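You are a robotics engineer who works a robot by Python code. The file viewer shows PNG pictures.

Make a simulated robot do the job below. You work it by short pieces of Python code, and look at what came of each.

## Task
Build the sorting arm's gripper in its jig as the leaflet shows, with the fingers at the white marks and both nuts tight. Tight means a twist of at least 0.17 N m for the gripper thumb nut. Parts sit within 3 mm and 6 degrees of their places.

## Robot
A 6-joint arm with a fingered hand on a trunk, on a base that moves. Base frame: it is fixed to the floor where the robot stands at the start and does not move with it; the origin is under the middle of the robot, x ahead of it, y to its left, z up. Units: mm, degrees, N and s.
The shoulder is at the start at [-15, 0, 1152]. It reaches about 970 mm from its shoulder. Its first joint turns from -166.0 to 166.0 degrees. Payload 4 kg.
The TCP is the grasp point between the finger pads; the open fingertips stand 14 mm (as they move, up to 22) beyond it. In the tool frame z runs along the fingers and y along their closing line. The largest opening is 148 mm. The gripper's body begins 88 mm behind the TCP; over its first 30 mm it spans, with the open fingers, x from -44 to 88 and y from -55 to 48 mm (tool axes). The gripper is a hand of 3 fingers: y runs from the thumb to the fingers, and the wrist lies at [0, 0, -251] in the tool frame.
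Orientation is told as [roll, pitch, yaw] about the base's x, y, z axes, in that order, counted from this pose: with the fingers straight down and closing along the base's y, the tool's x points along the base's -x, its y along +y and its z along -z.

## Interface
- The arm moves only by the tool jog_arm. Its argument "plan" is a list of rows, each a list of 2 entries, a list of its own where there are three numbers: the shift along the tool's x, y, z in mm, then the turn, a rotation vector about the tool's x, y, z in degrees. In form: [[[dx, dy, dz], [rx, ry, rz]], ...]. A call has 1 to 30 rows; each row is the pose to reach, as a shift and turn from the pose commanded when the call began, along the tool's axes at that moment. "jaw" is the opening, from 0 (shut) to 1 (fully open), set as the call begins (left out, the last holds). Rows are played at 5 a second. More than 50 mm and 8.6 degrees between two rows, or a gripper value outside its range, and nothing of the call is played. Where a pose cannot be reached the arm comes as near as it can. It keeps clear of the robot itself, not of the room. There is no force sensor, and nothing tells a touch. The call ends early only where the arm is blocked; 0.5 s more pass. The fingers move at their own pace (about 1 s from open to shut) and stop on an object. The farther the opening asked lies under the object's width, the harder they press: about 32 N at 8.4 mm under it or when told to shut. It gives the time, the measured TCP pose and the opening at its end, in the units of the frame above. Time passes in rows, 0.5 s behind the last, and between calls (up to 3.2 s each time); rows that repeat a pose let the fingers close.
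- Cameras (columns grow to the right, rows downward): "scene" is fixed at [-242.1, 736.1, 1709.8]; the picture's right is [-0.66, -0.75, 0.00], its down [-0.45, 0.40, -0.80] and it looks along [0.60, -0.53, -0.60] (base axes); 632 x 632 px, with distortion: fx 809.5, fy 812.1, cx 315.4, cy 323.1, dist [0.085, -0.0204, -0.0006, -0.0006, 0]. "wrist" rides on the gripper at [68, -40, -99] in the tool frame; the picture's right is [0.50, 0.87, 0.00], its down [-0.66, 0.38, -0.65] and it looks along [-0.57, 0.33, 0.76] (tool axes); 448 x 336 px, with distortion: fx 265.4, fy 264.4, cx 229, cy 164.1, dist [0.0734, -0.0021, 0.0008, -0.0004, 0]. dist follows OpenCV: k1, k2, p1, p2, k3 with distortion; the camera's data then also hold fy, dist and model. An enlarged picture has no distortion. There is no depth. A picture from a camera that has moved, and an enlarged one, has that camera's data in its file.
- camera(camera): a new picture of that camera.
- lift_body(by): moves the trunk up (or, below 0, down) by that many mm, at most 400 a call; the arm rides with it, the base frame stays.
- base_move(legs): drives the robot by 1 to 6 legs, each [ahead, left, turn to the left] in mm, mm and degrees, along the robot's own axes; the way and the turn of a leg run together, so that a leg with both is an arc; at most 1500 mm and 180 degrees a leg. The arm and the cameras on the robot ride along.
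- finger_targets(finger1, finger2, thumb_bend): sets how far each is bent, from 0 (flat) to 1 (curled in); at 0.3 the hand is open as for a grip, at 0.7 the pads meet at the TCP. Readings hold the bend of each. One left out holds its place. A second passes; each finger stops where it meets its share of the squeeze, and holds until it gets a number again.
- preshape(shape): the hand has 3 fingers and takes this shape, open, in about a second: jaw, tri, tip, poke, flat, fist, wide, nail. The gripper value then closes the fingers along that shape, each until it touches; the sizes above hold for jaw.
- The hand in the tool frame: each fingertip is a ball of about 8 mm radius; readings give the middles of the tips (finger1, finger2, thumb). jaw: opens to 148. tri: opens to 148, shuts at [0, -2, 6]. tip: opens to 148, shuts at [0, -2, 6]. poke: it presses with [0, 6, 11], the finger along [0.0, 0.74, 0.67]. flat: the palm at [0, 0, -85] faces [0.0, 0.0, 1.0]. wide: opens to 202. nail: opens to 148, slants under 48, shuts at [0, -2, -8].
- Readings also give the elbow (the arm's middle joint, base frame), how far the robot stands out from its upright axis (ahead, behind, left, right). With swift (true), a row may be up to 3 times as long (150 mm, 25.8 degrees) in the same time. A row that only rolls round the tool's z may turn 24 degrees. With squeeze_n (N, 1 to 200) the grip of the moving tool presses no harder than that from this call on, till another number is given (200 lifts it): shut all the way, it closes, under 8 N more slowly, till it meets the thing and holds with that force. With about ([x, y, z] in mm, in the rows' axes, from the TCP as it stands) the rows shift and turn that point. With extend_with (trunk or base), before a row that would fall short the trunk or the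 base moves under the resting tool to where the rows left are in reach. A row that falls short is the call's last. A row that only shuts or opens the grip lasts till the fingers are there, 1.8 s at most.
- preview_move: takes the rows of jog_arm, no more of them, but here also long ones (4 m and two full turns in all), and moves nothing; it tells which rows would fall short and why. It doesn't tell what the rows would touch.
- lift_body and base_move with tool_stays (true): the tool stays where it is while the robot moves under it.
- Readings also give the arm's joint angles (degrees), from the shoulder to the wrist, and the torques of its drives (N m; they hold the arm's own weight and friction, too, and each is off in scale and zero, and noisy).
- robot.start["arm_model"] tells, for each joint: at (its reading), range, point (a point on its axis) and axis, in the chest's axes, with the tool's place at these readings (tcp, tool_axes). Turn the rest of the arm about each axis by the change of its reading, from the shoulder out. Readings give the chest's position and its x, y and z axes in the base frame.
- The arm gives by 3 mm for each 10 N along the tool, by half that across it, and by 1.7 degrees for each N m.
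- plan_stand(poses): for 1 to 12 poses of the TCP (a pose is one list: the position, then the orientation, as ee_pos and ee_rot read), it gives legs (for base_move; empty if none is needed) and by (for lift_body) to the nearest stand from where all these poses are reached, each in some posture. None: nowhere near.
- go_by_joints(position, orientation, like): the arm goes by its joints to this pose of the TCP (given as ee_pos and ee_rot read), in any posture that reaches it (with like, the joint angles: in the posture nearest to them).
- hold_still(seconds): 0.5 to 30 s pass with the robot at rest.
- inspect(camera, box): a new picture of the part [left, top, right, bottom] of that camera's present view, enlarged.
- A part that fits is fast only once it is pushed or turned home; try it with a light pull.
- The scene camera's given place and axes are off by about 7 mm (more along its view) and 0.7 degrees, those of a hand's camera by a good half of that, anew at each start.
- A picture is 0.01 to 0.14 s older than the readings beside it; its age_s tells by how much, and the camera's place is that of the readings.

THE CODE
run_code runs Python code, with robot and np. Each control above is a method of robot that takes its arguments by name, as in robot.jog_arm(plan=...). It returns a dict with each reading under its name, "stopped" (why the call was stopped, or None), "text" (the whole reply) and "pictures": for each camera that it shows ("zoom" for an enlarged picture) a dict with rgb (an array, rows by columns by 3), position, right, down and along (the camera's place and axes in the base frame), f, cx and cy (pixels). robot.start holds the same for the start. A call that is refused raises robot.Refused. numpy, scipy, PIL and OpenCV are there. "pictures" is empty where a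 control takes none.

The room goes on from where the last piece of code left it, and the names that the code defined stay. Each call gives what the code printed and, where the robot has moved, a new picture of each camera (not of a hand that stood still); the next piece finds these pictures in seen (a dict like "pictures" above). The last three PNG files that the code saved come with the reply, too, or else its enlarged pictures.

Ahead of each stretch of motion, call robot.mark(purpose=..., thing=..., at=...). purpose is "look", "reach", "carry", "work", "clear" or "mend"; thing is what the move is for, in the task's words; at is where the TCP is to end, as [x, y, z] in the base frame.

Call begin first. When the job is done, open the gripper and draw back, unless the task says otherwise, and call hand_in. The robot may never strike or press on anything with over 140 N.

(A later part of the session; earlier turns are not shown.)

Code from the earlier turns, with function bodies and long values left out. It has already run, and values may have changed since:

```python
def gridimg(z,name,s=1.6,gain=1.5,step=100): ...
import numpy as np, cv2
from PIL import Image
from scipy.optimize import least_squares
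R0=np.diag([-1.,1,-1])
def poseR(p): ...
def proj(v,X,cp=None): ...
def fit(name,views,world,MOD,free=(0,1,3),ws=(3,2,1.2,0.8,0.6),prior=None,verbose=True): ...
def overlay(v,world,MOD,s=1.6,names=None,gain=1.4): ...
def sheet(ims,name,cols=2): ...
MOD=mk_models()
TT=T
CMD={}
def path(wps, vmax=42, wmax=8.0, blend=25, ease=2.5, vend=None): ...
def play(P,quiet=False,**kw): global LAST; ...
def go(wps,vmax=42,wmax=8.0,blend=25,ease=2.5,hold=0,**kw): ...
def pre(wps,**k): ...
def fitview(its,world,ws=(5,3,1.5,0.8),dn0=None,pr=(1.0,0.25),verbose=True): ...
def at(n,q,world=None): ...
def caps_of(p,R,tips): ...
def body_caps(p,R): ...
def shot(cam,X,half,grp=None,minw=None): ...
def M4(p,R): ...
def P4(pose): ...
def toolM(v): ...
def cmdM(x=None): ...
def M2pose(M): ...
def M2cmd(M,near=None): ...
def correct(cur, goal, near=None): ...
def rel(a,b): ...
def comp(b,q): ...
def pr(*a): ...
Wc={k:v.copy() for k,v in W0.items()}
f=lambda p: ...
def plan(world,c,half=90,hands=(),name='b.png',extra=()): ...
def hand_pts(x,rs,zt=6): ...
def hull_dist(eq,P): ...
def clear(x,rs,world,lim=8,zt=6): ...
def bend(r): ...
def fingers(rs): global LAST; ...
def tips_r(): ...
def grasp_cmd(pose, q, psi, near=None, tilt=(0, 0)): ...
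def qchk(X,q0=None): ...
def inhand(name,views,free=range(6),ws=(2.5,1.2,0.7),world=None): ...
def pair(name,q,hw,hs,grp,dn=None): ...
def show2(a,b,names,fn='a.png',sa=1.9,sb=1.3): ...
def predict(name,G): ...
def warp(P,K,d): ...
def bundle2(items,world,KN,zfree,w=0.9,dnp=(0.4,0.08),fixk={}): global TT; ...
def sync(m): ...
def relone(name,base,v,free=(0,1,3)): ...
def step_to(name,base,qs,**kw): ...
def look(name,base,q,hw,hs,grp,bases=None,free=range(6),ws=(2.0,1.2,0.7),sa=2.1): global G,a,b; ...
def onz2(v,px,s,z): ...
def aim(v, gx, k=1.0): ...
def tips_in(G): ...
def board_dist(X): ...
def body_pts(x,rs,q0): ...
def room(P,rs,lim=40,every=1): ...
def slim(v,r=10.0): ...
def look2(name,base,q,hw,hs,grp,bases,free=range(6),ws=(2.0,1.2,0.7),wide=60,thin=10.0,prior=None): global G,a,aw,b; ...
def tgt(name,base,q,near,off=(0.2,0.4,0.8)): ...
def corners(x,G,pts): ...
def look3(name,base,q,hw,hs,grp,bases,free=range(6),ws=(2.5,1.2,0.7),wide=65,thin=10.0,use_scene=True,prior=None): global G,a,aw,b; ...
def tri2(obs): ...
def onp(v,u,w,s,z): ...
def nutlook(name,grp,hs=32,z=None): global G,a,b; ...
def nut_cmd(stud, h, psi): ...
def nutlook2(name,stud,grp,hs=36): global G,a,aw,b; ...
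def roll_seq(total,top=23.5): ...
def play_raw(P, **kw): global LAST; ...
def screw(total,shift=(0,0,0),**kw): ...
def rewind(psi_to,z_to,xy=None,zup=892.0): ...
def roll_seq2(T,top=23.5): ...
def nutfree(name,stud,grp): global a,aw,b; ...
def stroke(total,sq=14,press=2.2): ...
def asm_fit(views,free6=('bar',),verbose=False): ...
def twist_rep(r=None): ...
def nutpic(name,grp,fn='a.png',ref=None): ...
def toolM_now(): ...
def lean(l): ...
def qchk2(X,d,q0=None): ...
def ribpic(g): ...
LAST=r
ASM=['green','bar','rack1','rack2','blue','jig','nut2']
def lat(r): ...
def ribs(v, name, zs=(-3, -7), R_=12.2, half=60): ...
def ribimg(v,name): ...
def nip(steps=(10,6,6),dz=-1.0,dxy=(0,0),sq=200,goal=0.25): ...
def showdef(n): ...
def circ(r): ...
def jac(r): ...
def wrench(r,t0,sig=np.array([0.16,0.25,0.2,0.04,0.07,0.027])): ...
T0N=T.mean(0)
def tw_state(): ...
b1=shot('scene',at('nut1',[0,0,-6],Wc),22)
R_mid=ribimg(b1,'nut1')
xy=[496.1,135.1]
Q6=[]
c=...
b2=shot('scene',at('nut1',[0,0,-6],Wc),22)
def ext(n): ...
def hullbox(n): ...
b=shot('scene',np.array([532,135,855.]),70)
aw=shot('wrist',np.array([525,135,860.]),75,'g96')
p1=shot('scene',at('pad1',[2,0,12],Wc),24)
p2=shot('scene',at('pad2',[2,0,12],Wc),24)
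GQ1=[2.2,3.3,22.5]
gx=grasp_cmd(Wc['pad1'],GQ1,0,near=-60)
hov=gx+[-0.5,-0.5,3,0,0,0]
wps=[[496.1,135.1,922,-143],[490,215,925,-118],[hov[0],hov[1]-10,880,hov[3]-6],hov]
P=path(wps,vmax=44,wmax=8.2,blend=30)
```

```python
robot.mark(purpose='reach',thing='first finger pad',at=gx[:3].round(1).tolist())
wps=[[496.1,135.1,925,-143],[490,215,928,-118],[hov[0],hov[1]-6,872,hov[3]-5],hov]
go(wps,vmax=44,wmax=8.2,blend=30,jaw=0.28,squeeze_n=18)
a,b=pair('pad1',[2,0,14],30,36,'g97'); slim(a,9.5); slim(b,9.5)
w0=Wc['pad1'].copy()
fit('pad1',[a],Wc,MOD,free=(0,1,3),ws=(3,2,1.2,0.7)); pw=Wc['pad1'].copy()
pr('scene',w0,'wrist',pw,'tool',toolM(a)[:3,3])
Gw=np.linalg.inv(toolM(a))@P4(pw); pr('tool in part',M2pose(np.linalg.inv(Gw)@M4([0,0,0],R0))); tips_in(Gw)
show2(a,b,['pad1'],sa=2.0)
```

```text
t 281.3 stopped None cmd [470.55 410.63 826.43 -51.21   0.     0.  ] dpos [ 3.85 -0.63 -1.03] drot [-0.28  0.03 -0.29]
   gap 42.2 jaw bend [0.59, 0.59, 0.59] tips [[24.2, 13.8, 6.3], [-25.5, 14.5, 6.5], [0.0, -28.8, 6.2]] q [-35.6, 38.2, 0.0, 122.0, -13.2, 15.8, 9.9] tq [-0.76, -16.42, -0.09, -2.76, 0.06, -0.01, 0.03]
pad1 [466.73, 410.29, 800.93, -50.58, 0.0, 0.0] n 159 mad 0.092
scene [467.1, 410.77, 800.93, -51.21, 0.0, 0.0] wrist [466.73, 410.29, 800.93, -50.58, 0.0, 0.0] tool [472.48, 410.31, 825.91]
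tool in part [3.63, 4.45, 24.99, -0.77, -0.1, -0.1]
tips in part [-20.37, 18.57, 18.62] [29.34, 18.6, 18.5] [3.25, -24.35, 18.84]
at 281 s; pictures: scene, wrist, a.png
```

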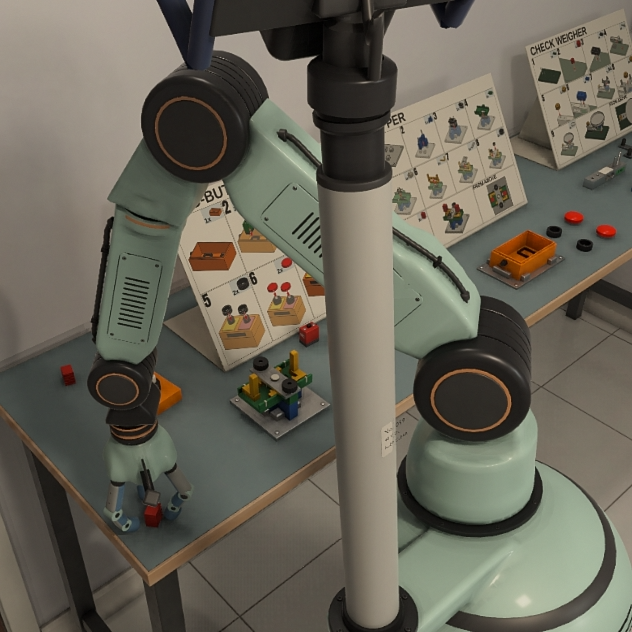

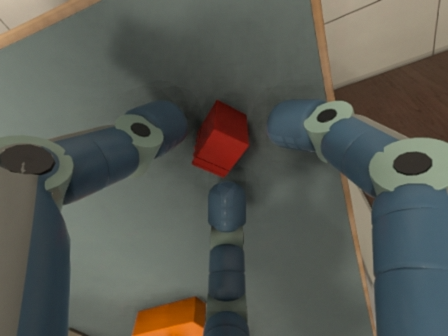

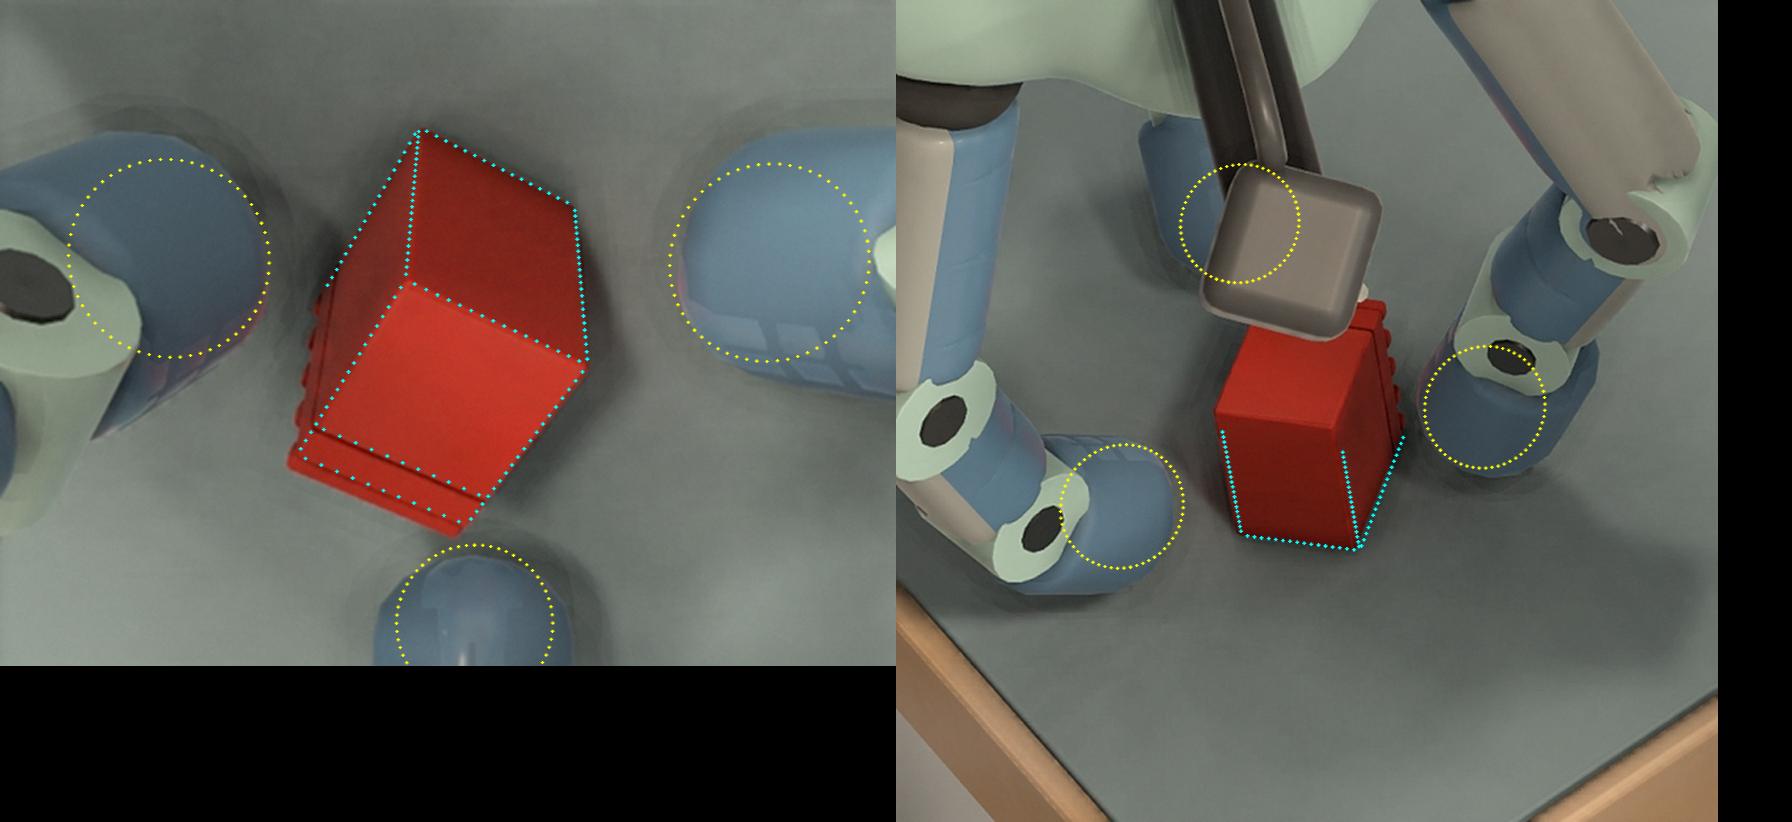

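```python
w_=dict(Wc); w_['pad1']=pw.copy()
fit('pad1',[a],w_,MOD,free=(0,1,2,3),ws=(1.5,1.0,0.6))
G2=np.linalg.inv(toolM(a))@P4(w_['pad1']); pr('tool in part (z free)',M2pose(np.linalg.inv(G2)@M4([0,0,0],R0)))
z=robot.inspect(camera='scene',box=[420,160,530,250])['pictures']['zoom']
Image.fromarray(cv2.resize(z['rgb'],None,fx=1.8,fy=1.8,interpolation=cv2.INTER_CUBIC)).save('a.png')
b=shot('scene',np.array([532,135,855.]),70)
asm_fit([b],free6=())
Image.fromarray(overlay(b,Wc,MOD,1.4,ASM)).save('b.png')
```

```text
pad1 [466.16, 410.51, 801.86, -50.81, 0.0, 0.0] n 159 mad 0.055
tool in part (z free) [4.15, 4.77, 24.06, -0.55, -0.1, -0.1]
blue [533.03, 135.24, 809.53, -89.88, -0.24, -0.2] rel [0.13, 0.6, -32.88, -0.86, 0.5, 0.05]
green [532.28, 135.42, 842.41, -89.37, -0.29, 0.29] rel [0.0, 0.0, 0.0, 0.0, 0.0, 0.0]
bar [533.4, 135.6, 858.98, -89.9, -1.17, -0.18] rel [-0.08, 1.04, 16.58, -0.53, 0.46, -0.88]
rack1 [535.37, 93.84, 848.86, 92.98, 0.37, 0.11] rel [41.65, 2.6, 6.25, -177.65, 0.19, 0.66]
rack2 [532.51, 178.0, 848.88, -88.98, 0.0, 0.0] rel [-42.54, 0.67, 6.69, 0.39, 0.3, 0.29]
at 281 s; pictures: a.png, b.png
```

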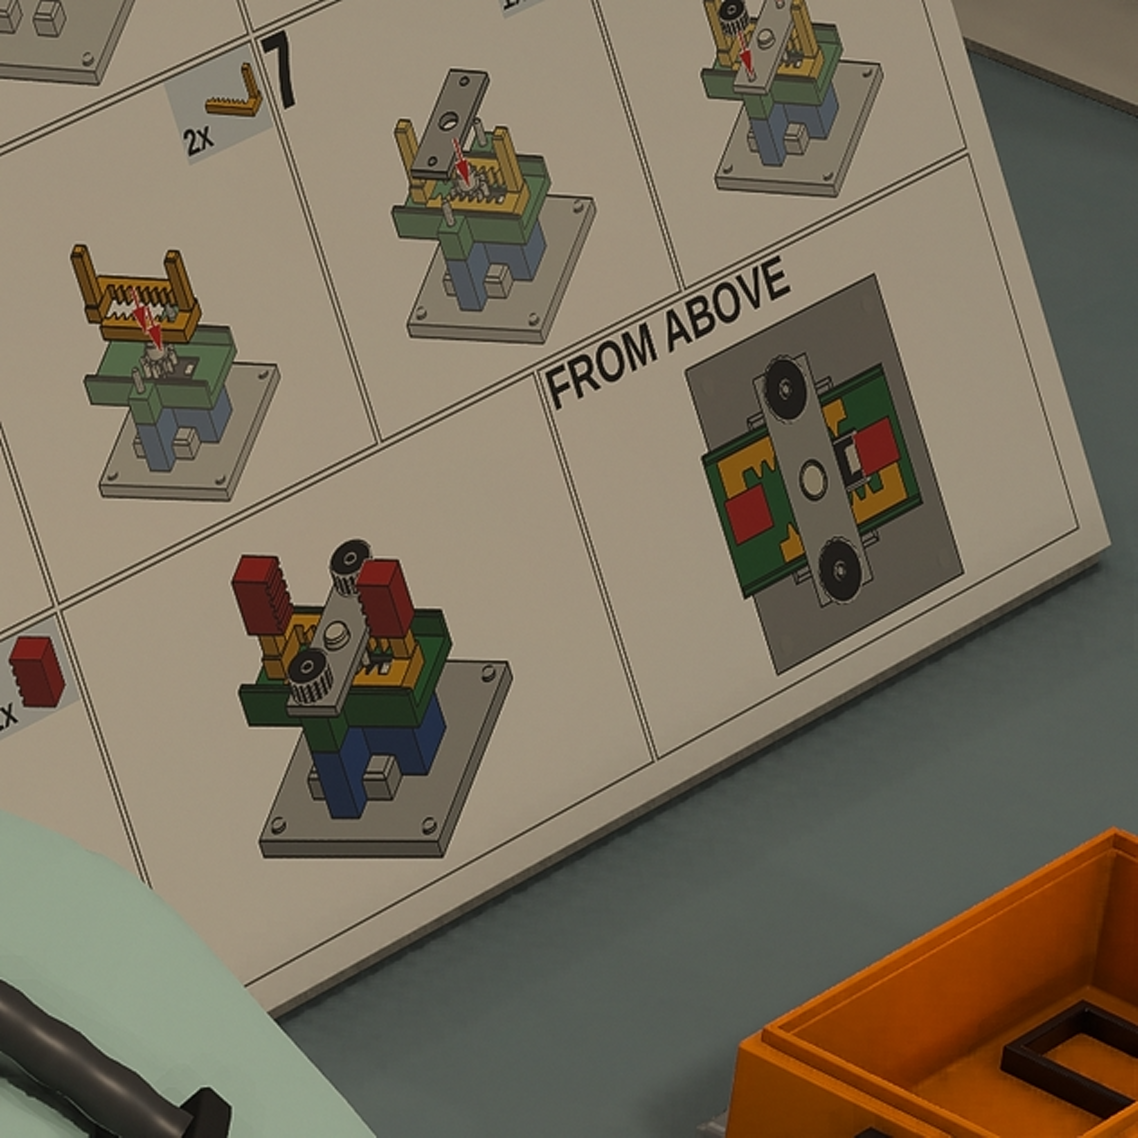

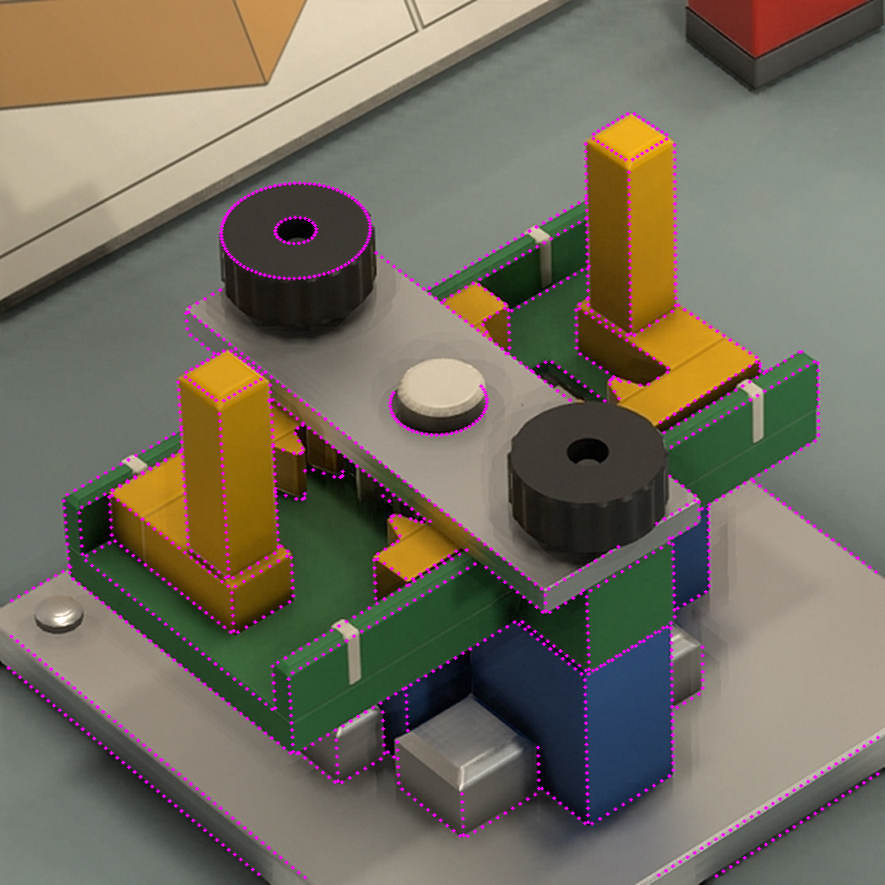

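```python
play([CMD['x']+[-2.0,0.4,-2.2,0.6,0,0]])
play([CMD['x'].copy(),CMD['x']+[0,0,0.3,0,0,0]],jaw=0.0,squeeze_n=18)
a,b=pair('pad1',[2,0,14],30,36,'g98'); slim(a,9); slim(b,9)
Wc['pad1']=pw.copy()
G=inhand('pad1',[a],free=range(6),ws=(2.5,1.5,1.0,0.6)); tips_in(G); tips_r(); pr('lat',lat(LAST))
show2(a,b,['pad1'],sa=2.0)
```

```text
t 282.0 stopped None cmd [468.55 411.03 824.23 -50.61   0.     0.  ] dpos [0.85 1.37 0.77] drot [-0.28  0.03 -0.39]
   gap 42.2 jaw bend [0.59, 0.59, 0.59] tips [[24.2, 13.8, 6.3], [-25.5, 14.5, 6.5], [0.0, -28.8, 6.2]] q [-35.8, 38.3, 0.0, 122.3, -13.6, 15.3, 10.0] tq [-1.53, -16.51, -0.13, -3.26, 0.16, 0.15, -0.02]
t 283.5 stopped None cmd [468.55 411.03 824.53 -50.61   0.     0.  ] dpos [0.85 1.77 0.77] drot [-0.28  0.03 -0.39]
   gap 20.0 jaw bend [0.73, 0.69, 0.65] tips [[5.2, 2.6, 0.1], [-8.9, 10.8, 3.5], [-0.4, -14.4, 4.3]] q [-35.8, 38.3, 0.0, 122.3, -13.5, 15.4, 9.9] tq [-0.93, -15.91, -0.04, -3.08, 0.06, 0.06, 0.01]
pad1 [465.93, 396.94, 786.77, -54.64, -23.64, 23.96] n 36 mad 0.111
  tool in part [-6.71, -11.82, 38.79, 3.8, 33.13, 5.3]
tips in part [-12.0, -10.02, 40.4] [1.41, -0.17, 41.36] [-6.11, -21.45, 27.26]
   r [5.8, 13.11, 14.4] z [0.1, 3.5, 4.3]
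lat [-0.35, -4.9, -0.4]
at 283 s; pictures: scene, wrist, a.png
```

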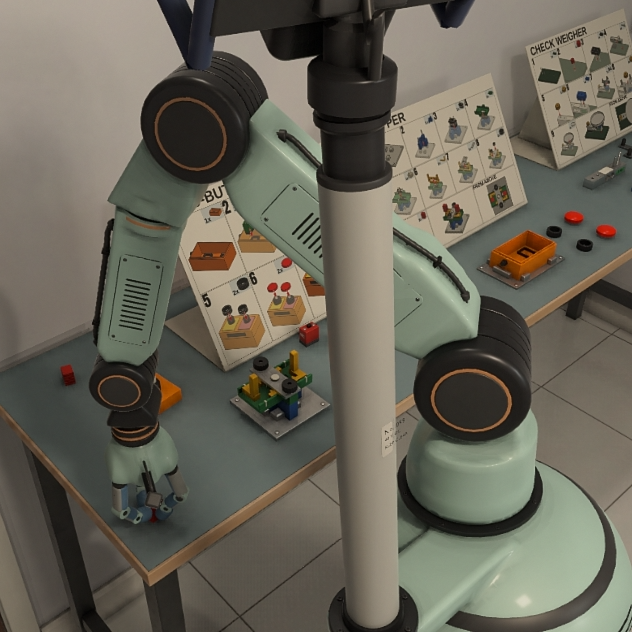

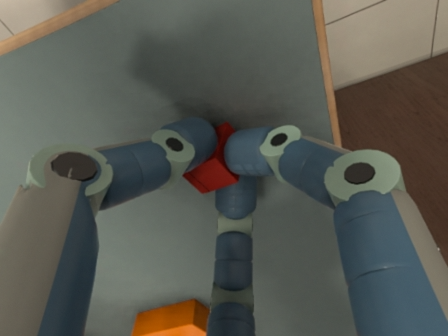

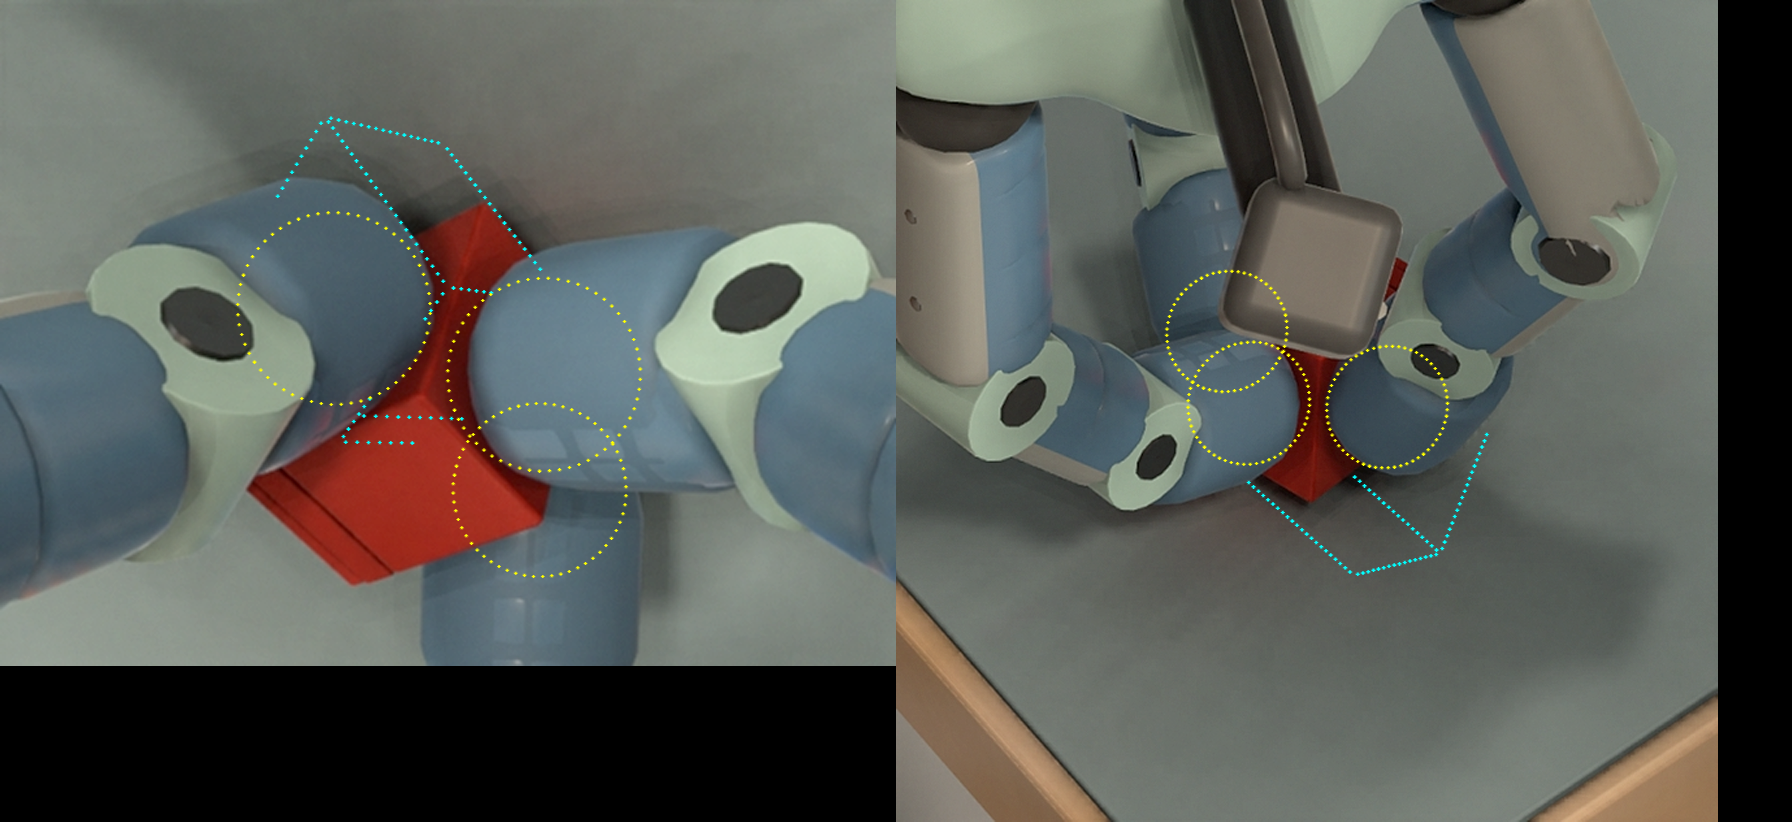

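```python
def pnp(v,pts,uvs,p0,s=1.0,extra=()):
    def f(p):
        o=[]
        for vv,pp,uu,ss in [(v,pts,uvs,s)]+list(extra):
            uv,_=proj(vv,np.array(pp,float)@poseR(p).T+p[:3]); o.append(((uv+.5)*ss-.5-np.array(uu)).ravel())
        return np.concatenate(o)
    r=least_squares(f,p0); pr('pnp',r.x,'res',np.abs(r.fun).max()); return r.x
pts=[[-8.3,-8.3,25.2],[-8.3,8.3,25.2],[8.3,-8.3,25.2],[8.3,8.3,25.2],[-8.3,-8.3,0]]
uvs=[[422,397],[545,520],[283,468],[392,573],[485,203]]
Wc['pad1']=pnp(a,pts,uvs,pw.copy(),2.0,extra=[(b,[[-8.3,-8.3,0]],[[1310-896,500]],1.3)])
slim(a,8.5); slim(b,8.5)
G=inhand('pad1',[a,b],free=range(6),ws=(1.2,0.8,0.6)); tips_in(G)
pr('bottom corners z',[round(at('pad1',[x,y,0],Wc)[2]-TT,1) for x in (-8.3,12.1) for y in (-8.3,8.3)])
show2(a,b,['pad1'],sa=2.0)
```

```text
pnp [471.96, 408.54, 804.44, -74.26, 10.96, 1.46] res 7.684439805974591
pad1 [470.63, 409.45, 805.83, -73.7, 12.02, 0.94] n 131 mad 0.076
  tool in part [-6.67, -0.09, 18.13, 22.89, -2.52, -11.93]
tips in part [-12.32, 0.25, 16.81] [-1.97, 13.17, 14.94] [0.0, -13.35, 15.73]
bottom corners z [np.float64(6.2), np.float64(6.9), np.float64(2.1), np.float64(2.8)]
at 283 s; pictures: a.png
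```

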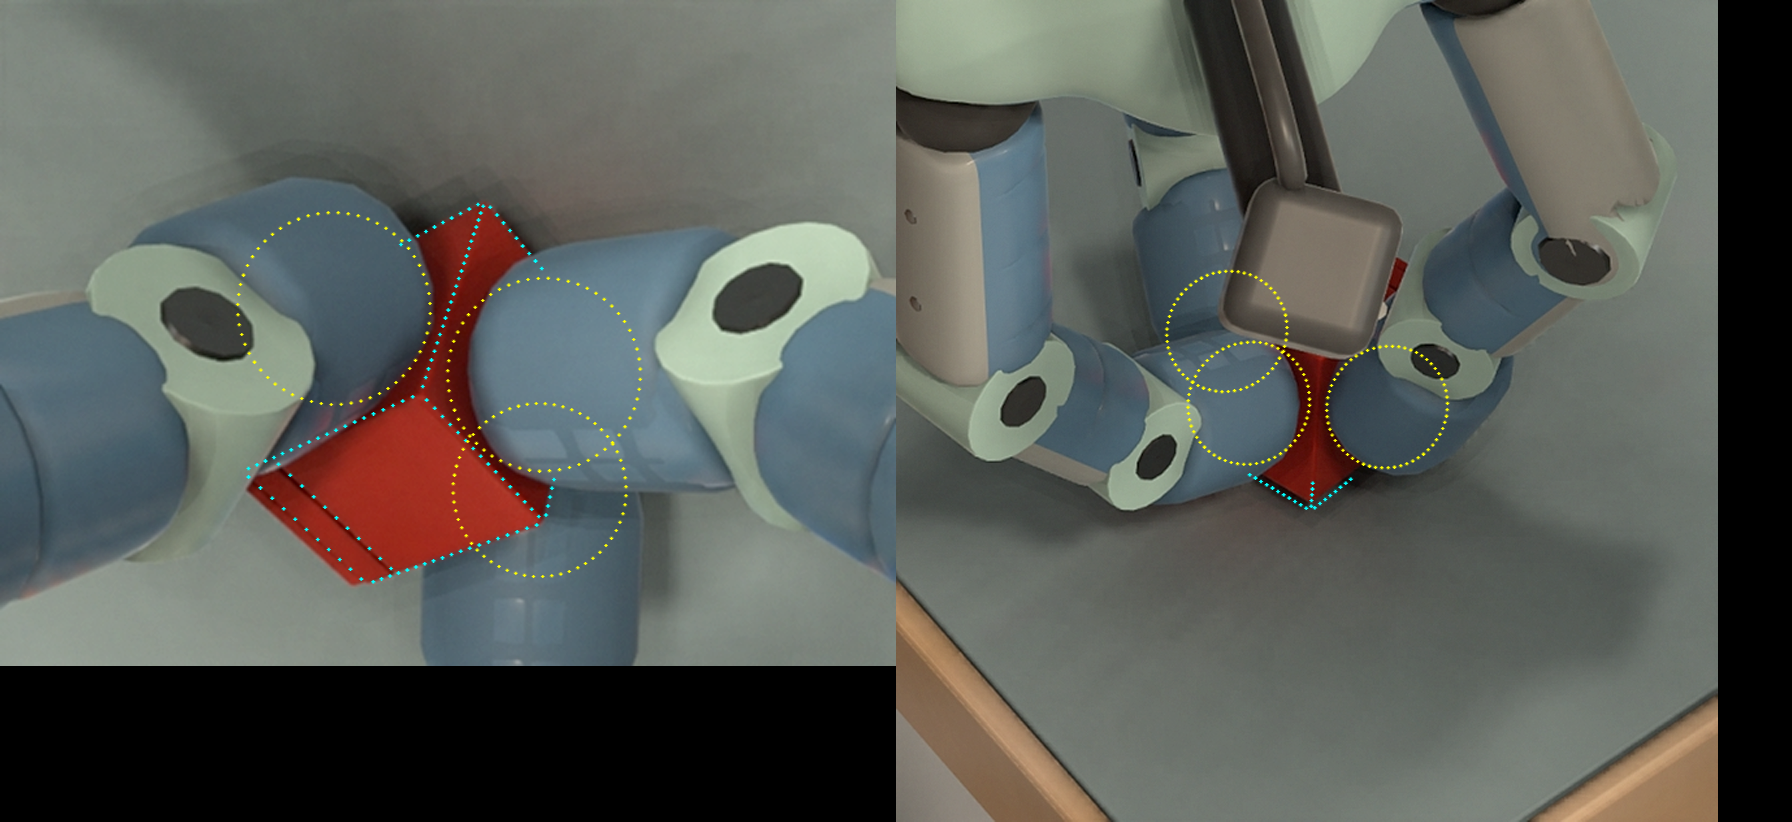

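```python
Gp=G.copy()
hv=tgt('pad1','rack2',[0,0,45.3+7],near=-70,off=(0.3,0.4,0.8)); seat=tgt('pad1','rack2',[0,0,45.3-23],near=-70,off=(0.3,0.4,0.8)); pr(hv,seat)
c=CMD['x'].copy()
wps=[c+[0,-3,60,0,0,0],np.r_[hv[0]-8,hv[1]+45,hv[2]+20,hv[3:]],np.r_[hv[0],hv[1]+2,hv[2]+12,hv[3:]],hv]
P=path(wps,vmax=34,wmax=6,blend=25)
rs=[6,13,14.5]
with np.printoptions(precision=1,suppress=True):
    Q=qchk(P+[seat])
    for x,q in zip(P+[seat],Q): print(x,q,corners(x,G,np.array([[0,0,0.]]))[0],clear(x,rs,{k:Wc[k] for k in ('rack1','rack2','bar','green')},lim=10))
print(clear(seat,[26]*3,{k:Wc[k] for k in ('rack1','rack2','bar','green')},lim=14))
room(P[-4:]+[seat],rs)
pre(wps+[seat],vmax=34,wmax=6,blend=25)
```

```text
[532.0, 184.27, 918.5, -66.09, -11.97, 2.31] [532.0, 184.27, 888.5, -66.09, -11.97, 2.31]
[468.6 410.5 835.4 -50.6   0.    0. ] [-35.8  36.4 123.4 -12.4  15.9   8.3   0. ] [470.2 408.1 816.3] [('f1', {}), ('f2', {}), ('th', {})]
[468.6 409.3 859.7 -50.6  -0.    0. ] [-35.8  32.7 124.1 -10.5  18.8   6.5   0. ] [470.2 406.8 840.6] [('f1', {}), ('f2', {}), ('th', {})]
[473.  393.7 887.7 -51.9  -1.    0.2] [-34.3  28.3 124.9 -10.1  23.1   5.6   0. ] [474.6 390.9 868.6] [('f1', {}), ('f2', {}), ('th', {})]
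[482.5 363.  898.1 -54.5  -3.    0.6] [-30.9  26.5 125.4 -12.1  25.8   6.6   0. ] [483.8 359.5 879.2] [('f1', {}), ('f2', {}), ('th', {})]
[492.2 331.9 907.5 -57.2  -5.1   1. ] [-27.4  25.  125.5 -14.2  28.4   7.5   0. ] [493.2 327.6 888.7] [('f1', {}), ('f2', {}), ('th', {})]
[501.8 300.8 916.9 -59.9  -7.2   1.4] [-23.9  23.7 125.3 -16.3  31.    8.4   0. ] [502.6 295.8 898.3] [('f1', {}), ('f2', {}), ('th', {})]
[511.5 269.7 926.3 -62.6  -9.3   1.8] [-20.3  22.6 124.8 -18.4  33.5   9.1   0. ] [512.  263.9 907.9] [('f1', {}), ('f2', {}), ('th', {})]
[521.  238.3 934.8 -65.1 -11.2   2.2] [-16.7  21.9 124.1 -20.5  35.6   9.5   0. ] [521.3 231.9 916.6] [('f1', {}), ('f2', {}), ('th', {})]
[528.4 205.5 934.1 -66.1 -12.    2.3] [-12.3  22.  124.1 -21.9  35.2   7.3   0. ] [528.6 198.8 916. ] [('f1', {}), ('f2', {}), ('th', {})]
[531.9 185.9 926.4 -66.1 -12.    2.3] [ -9.5  23.  124.2 -22.7  33.6   5.4   0. ] [532.2 179.2 908.3] [('f1', {}), ('f2', {}), ('th', {})]
[532.  184.3 918.5 -66.1 -12.    2.3] [ -9.2  24.  124.3 -23.5  32.5   6.1   0. ] [532.2 177.6 900.4] [('f1', {}), ('f2', {}), ('th', {})]
[532.  184.3 888.5 -66.1 -12.    2.3] [ -9.1  28.3 124.3 -26.5  28.6   9.5   0. ] [532.2 177.6 870.4] [('f1', {'rack2': -2.1}), ('f2', {'rack2': -3.3}), ('th', {'rack2': 1.0})]
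[('f1', {}), ('f2', {'rack2': 8.1}), ('th', {'rack2': 11.5})]
[521.0, 238.0, 935.0, -65.0, -11.0, 2.0] [-17.0, 22.0, 124.0, -20.0, 36.0, 10.0] {}
[528.0, 205.0, 934.0, -66.0, -12.0, 2.0] [-12.0, 22.0, 124.0, -22.0, 35.0, 7.0] {}
[532.0, 186.0, 926.0, -66.0, -12.0, 2.0] [-9.0, 23.0, 124.0, -23.0, 34.0, 5.0] {}
[532.0, 184.0, 919.0, -66.0, -12.0, 2.0] [-9.0, 24.0, 124.0, -23.0, 32.0, 6.0] {}
[532.0, 184.0, 889.0, -66.0, -12.0, 2.0] [-9.0, 28.0, 124.0, -27.0, 29.0, 10.0] {}
[532.0, 184.0, 889.0, -66.0, -12.0, 2.0] [-9.0, 28.0, 124.0, -27.0, 29.0, 10.0] {}
12 rows; every row is in reach
fingertips at the last pose, as now bent (base frame): [[533.0, 190.0, 888.0], [546.0, 180.0, 887.0], [520.0, 178.0, 887.0]]
at 283 s; pictures: scene, wrist
```

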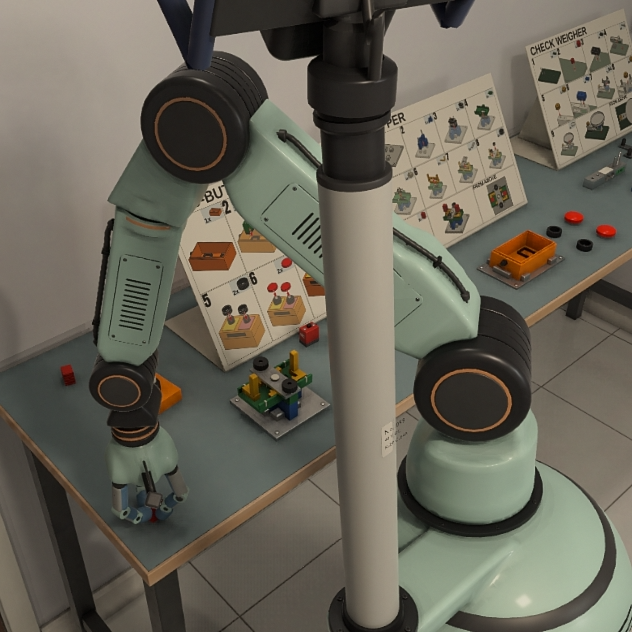

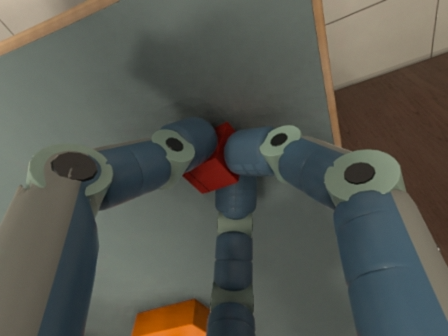

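```python
robot.mark(purpose='carry',thing='first finger pad',at=(seat[:3]+[0.3,0.4,0.8]).round(1).tolist())
go(wps,vmax=32,wmax=6,blend=25)
predict('pad1',G); tips_r()
look3('pad1','rack2',[0,0,4],30,34,'g99',['green','bar','rack2','nut1','nut2'],thin=8.8,wide=70)
Image.fromarray(overlay(aw,Wc,MOD,2.0,['green','bar','rack2','nut1','nut2','pad1'])).save('b.png')
```

```text
t 286.4 stopped None cmd [532.   184.27 918.5  -66.09 -11.97   2.31] dpos [ 0.6  -0.87  0.5 ] drot [-0.26  0.06  0.04]
   gap 18.1 jaw bend [0.72, 0.67, 0.65] tips [[5.4, 3.7, 1.8], [-11.8, 8.2, 4.6], [-0.2, -15.6, 4.7]] q [-9.3, 24.1, 0.0, 124.0, -23.5, 32.9, 6.2] tq [-0.57, -14.51, -0.1, -4.02, -0.11, 0.19, 0.0]
   r [6.53, 14.32, 15.6] z [1.8, 4.6, 4.7]
pad1 [531.73, 176.8, 900.21, -97.52, -1.34, 0.93] n 91 mad 0.112
view offset [0.18, 0.02, 1.05, 0.02, 0.09, 0.09] [('green', 275, 0.21), ('bar', 85, 0.11), ('rack2', 174, 0.28), ('nut1', 118, 0.39), ('green', 51, 0.1), ('bar', 48, 0.13), ('rack2', 138, 0.18), ('nut1', 47, 0.3)]
rel (wrist) [1.17, -0.63, 52.38, -8.44, -1.04, -1.3]
pad1 [532.49, 176.48, 900.12, -96.02, 0.0, 1.37] n 158 mad 0.21
rel (both) [1.52, -0.05, 51.24, -7.03, -1.37, 0.03]
  tool in part [-7.28, -1.25, 19.68, 29.9, 0.22, -12.13]
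tips in part [-13.28, -0.72, 16.55] [-0.31, 11.76, 16.52] [1.49, -14.66, 16.7]
at 286 s; pictures: scene, wrist, a.png, b.png
```

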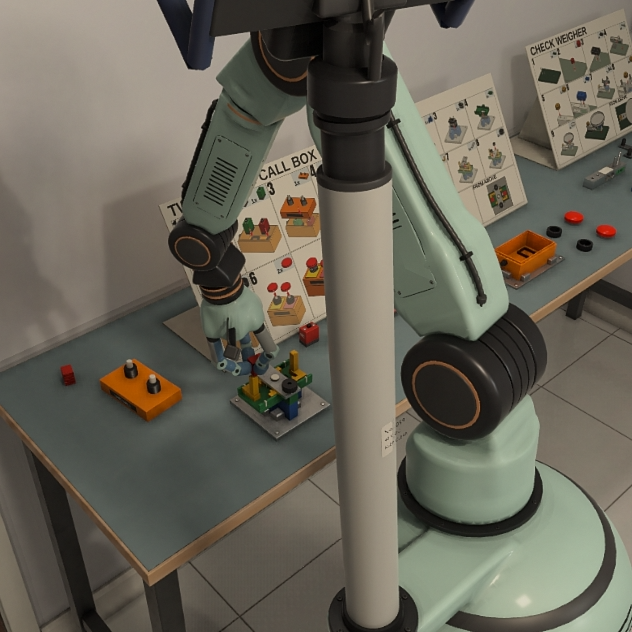

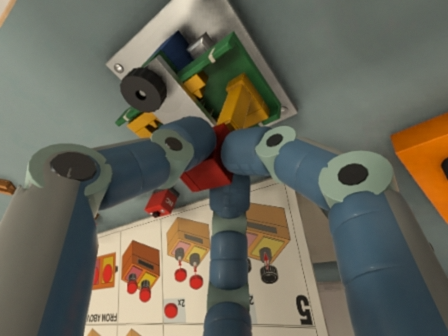

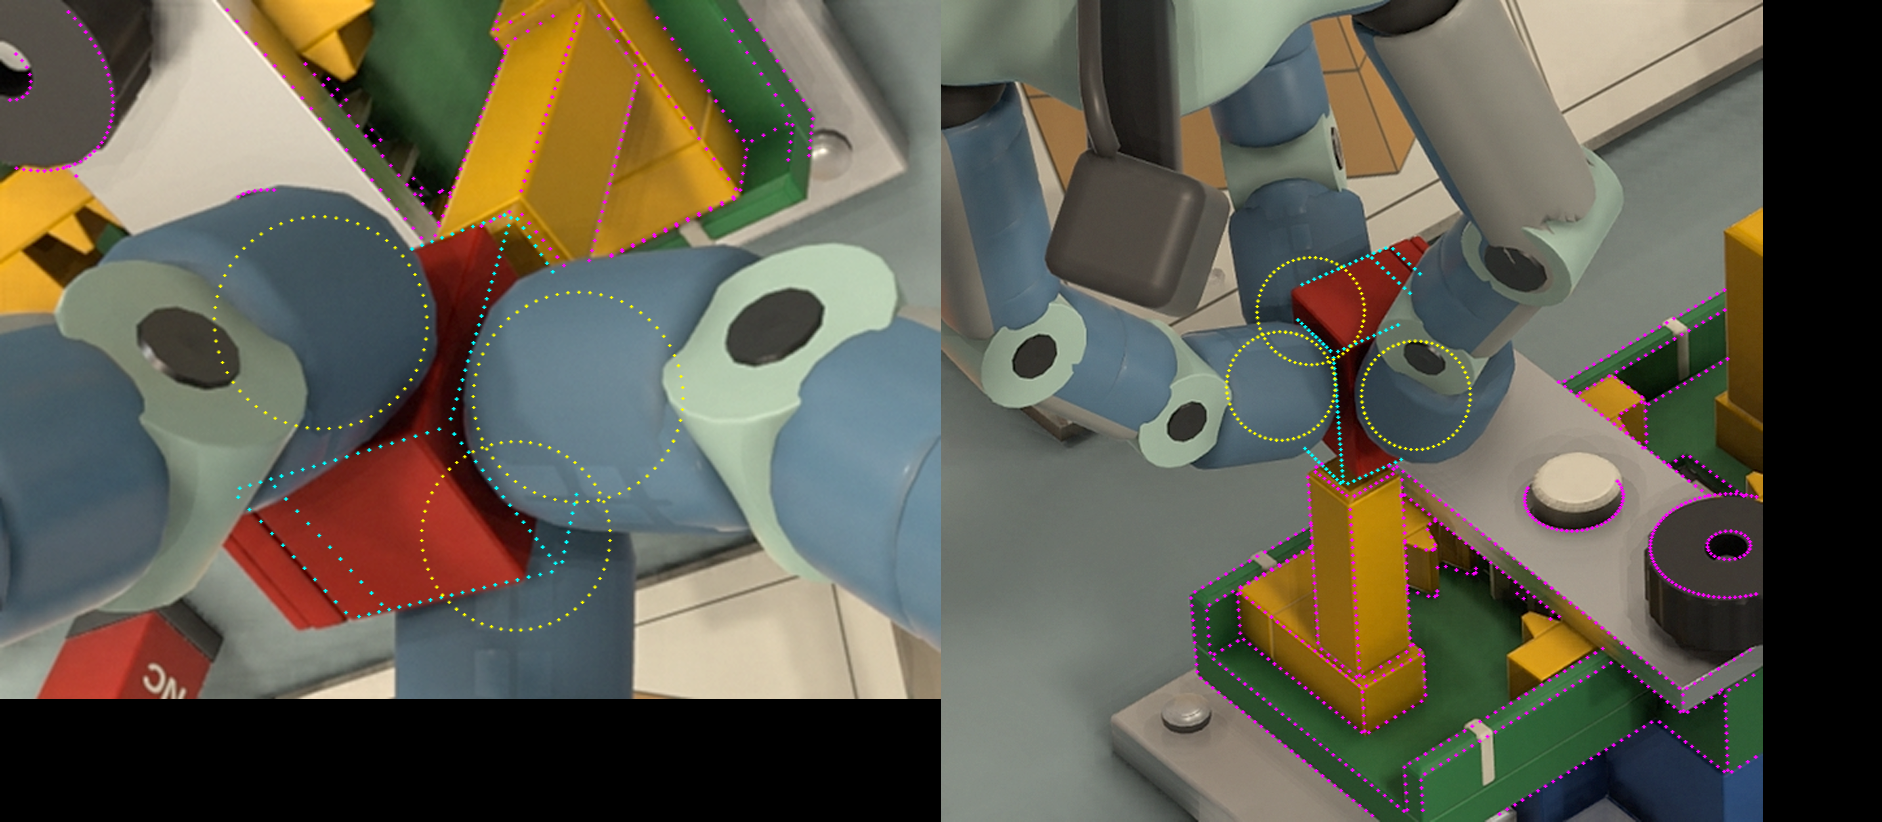

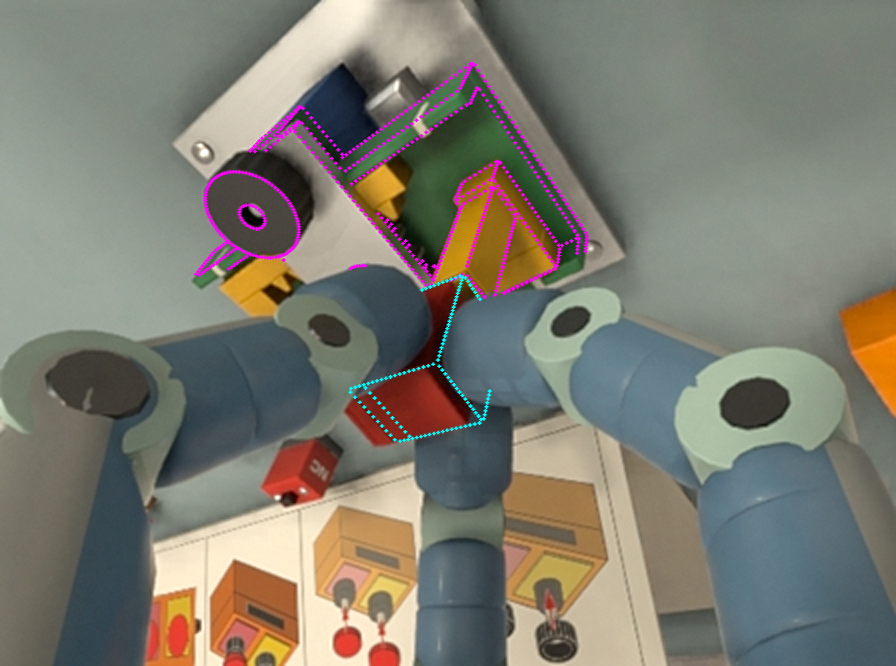

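```python
pts=[[-8.3,-8.3,25.2],[-8.3,8.3,25.2],[8.3,-8.3,25.2],[8.3,8.3,25.2],[-8.3,-8.3,0]]
uvs=[[428,440],[527,575],[252,513],[345,620],[486,226]]
Wc['pad1']=pnp(a,pts,uvs,Wc['pad1'].copy(),2.1,extra=[(b,[[-8.3,-8.3,0],[-8.3,8.3,25.2]],[[1350-941,478],[1293-941,289]],1.3)])
slim(a,8.6); slim(b,8.6)
G=inhand('pad1',[a,b],free=range(6),ws=(1.0,0.7,0.5)); tips_in(G); pr('rel',rel(Wc['pad1'],Wc['rack2']))
a2=shot('wrist',at('pad1',[0,0,10],Wc),22,'g99'); a2['dn']=a['dn']; b2=shot('scene',at('pad1',[0,0,8],Wc),22); slim(a2,8.6); slim(b2,8.6)
sheet([overlay(a2,Wc,MOD,2.1,['pad1','rack2'],gain=2.0),overlay(b2,Wc,MOD,1.3,['pad1','rack2'],gain=2.0)],'a.png')
```

```text
pnp [531.79, 172.81, 900.34, -99.84, -1.69, 3.91] res 18.364073729236623
pad1 [531.11, 174.18, 901.55, -98.52, -1.52, 1.02] n 180 mad 0.143
  tool in part [-9.24, -0.33, 18.53, 32.47, 0.19, -10.65]
tips in part [-15.34, -0.1, 15.55] [-2.94, 12.94, 15.08] [0.03, -13.37, 15.45]
rel [3.8, -1.47, 52.67, -9.54, -1.05, -1.5]
at 286 s; pictures: a.png
```

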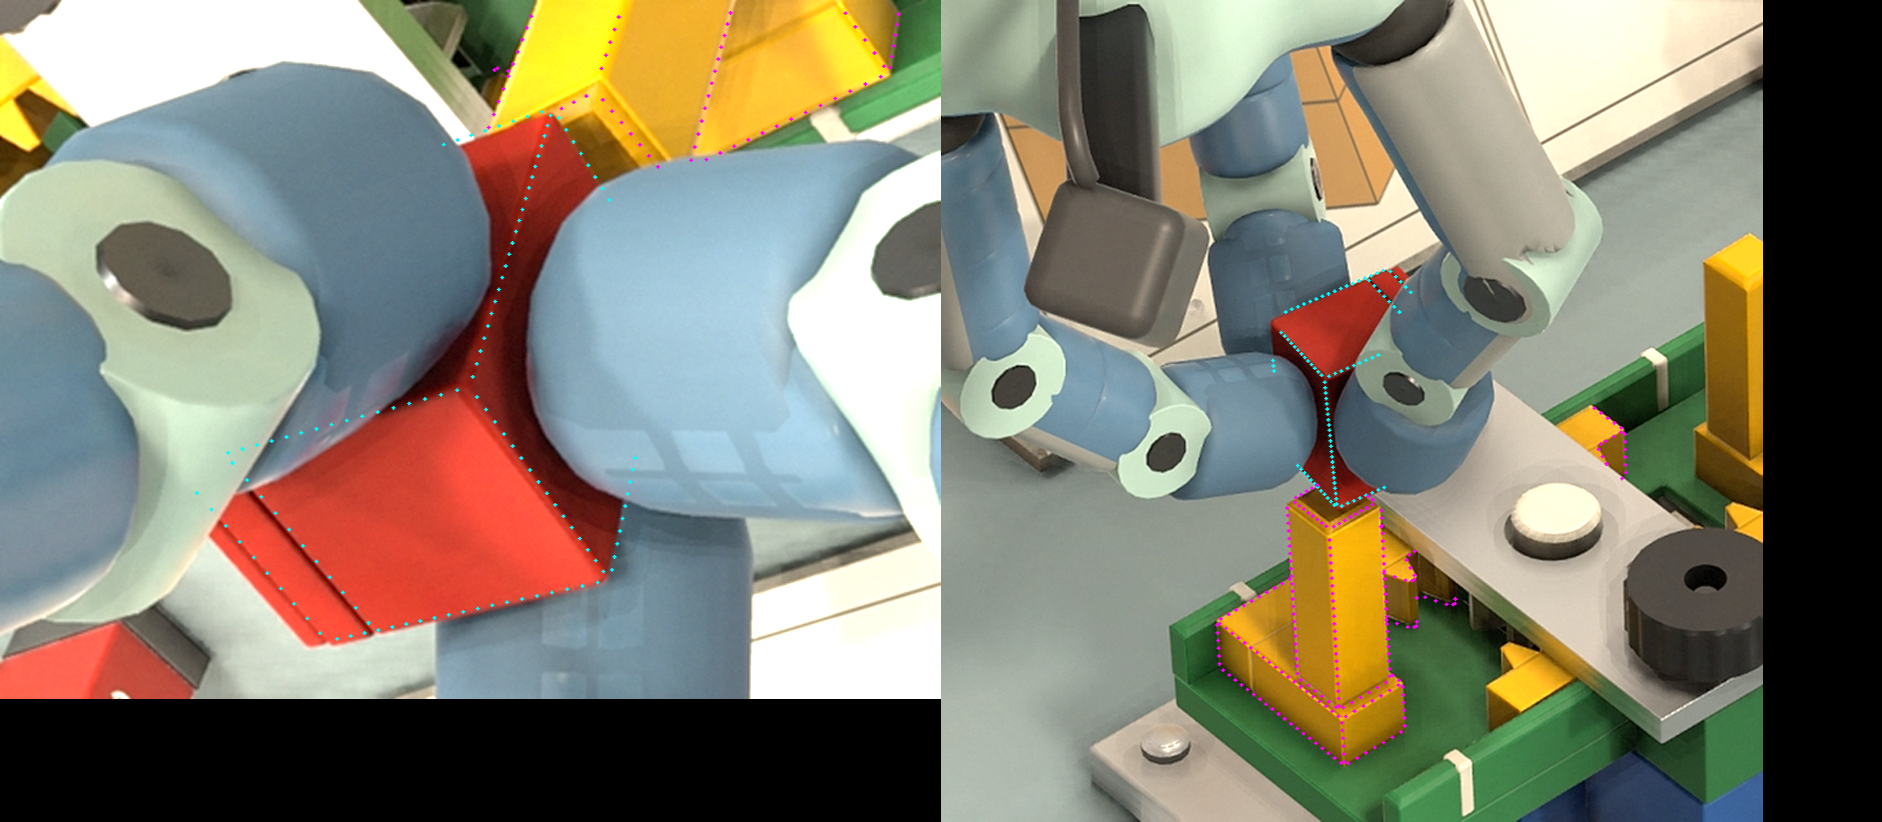

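```python
G=inhand('pad1',[a2,b2],free=range(6),ws=(1.2,0.8,0.5)); pr('rel',rel(Wc['pad1'],Wc['rack2']))
step_to('pad1','rack2',[[0,0,45.3+2.6]],vmax=4,wmax=5)
def padlook(name,rack,grp,ws=(1.5,1.0,0.6),bases=None,free=range(6),q=(0,0,6),refit=False):
    global a,b,aw,G
    bases=bases or ['green','bar',rack,'nut1','nut2']
    a=shot('wrist',at(name,q,Wc),27,grp); aw=shot('wrist',at(name,[0,0,-15],Wc),70,grp); b=shot('scene',at(name,[0,0,-4],Wc),36)
    for v in (a,b,aw): slim(v,8.8)
    if refit:
        fit('green',[b],Wc,MOD,free=(0,1,3),ws=(1.5,1.0,0.6)); fit(rack,[b],Wc,MOD,free=(0,1,3),ws=(1.5,1.0,0.6))
    fitview([(aw,bases),(a,bases)],Wc,ws=(2.0,1.2,0.7),pr=(1.2,0.1))
    Wc[name]=M2pose(toolM(a)@G); fit(name,[a],Wc,MOD,free=free,ws=ws,verbose=False); pr('rel (wrist)',rel(Wc[name],Wc[rack]))
    fit(name,[a,b],Wc,MOD,free=free,ws=(1.0,0.6)); G=np.linalg.inv(toolM(a))@P4(Wc[name]); pr('rel (both)',rel(Wc[name],Wc[rack]))
    pr('  tool in part',M2pose(np.linalg.inv(G)@M4([0,0,0],R0))); tips_in(G)
    sheet([overlay(a,Wc,MOD,2.1,[name]+bases,gain=1.9),overlay(b,Wc,MOD,1.3,[name]+bases,gain=1.9)],'a.png')
padlook('pad1','rack2','g100')
```

```text
pad1 [531.31, 174.37, 901.7, -96.08, -1.49, -0.43] n 186 mad 0.135
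  tool in part [-9.09, 0.36, 18.34, 30.19, -1.69, -10.84]
rel [3.61, -1.27, 52.82, -7.1, 0.41, -1.5]
t 287.5 stopped None cmd [532.16 187.49 913.83 -58.92 -10.74   1.42] dpos [ 2.64 -0.89  0.47] drot [-0.14  0.13 -0.12]
   gap 18.9 jaw bend [0.73, 0.67, 0.65] tips [[3.9, 3.6, 0.0], [-11.2, 9.1, 3.9], [-0.1, -14.1, 4.3]] q [-9.2, 24.3, 0.0, 124.7, -22.8, 30.7, -1.4] tq [-0.71, -14.51, -0.01, -4.3, 0.06, 0.31, -0.02]
view offset [-0.68, 0.51, 0.94, 0.07, 0.01, -0.0] [('green', 292, 0.17), ('bar', 81, 0.07), ('rack2', 157, 0.3), ('nut1', 117, 0.45), ('green', 51, 0.16), ('bar', 37, 0.1), ('rack2', 115, 0.15), ('nut1', 16, 0.25)]
rel (wrist) [-0.9, 0.03, 48.32, -1.83, -0.12, 1.23]
pad1 [532.7, 178.74, 896.72, -90.34, 1.61, 0.7] n 157 mad 0.14
rel (both) [-0.74, 0.2, 47.84, -1.35, -0.67, 1.62]
  tool in part [-9.32, -0.18, 18.03, 31.28, -0.74, -12.35]
tips in part [-14.4, 0.87, 16.9] [-3.73, 13.37, 15.08] [-1.18, -12.22, 15.57]
at 287 s; pictures: scene, wrist, a.png
```

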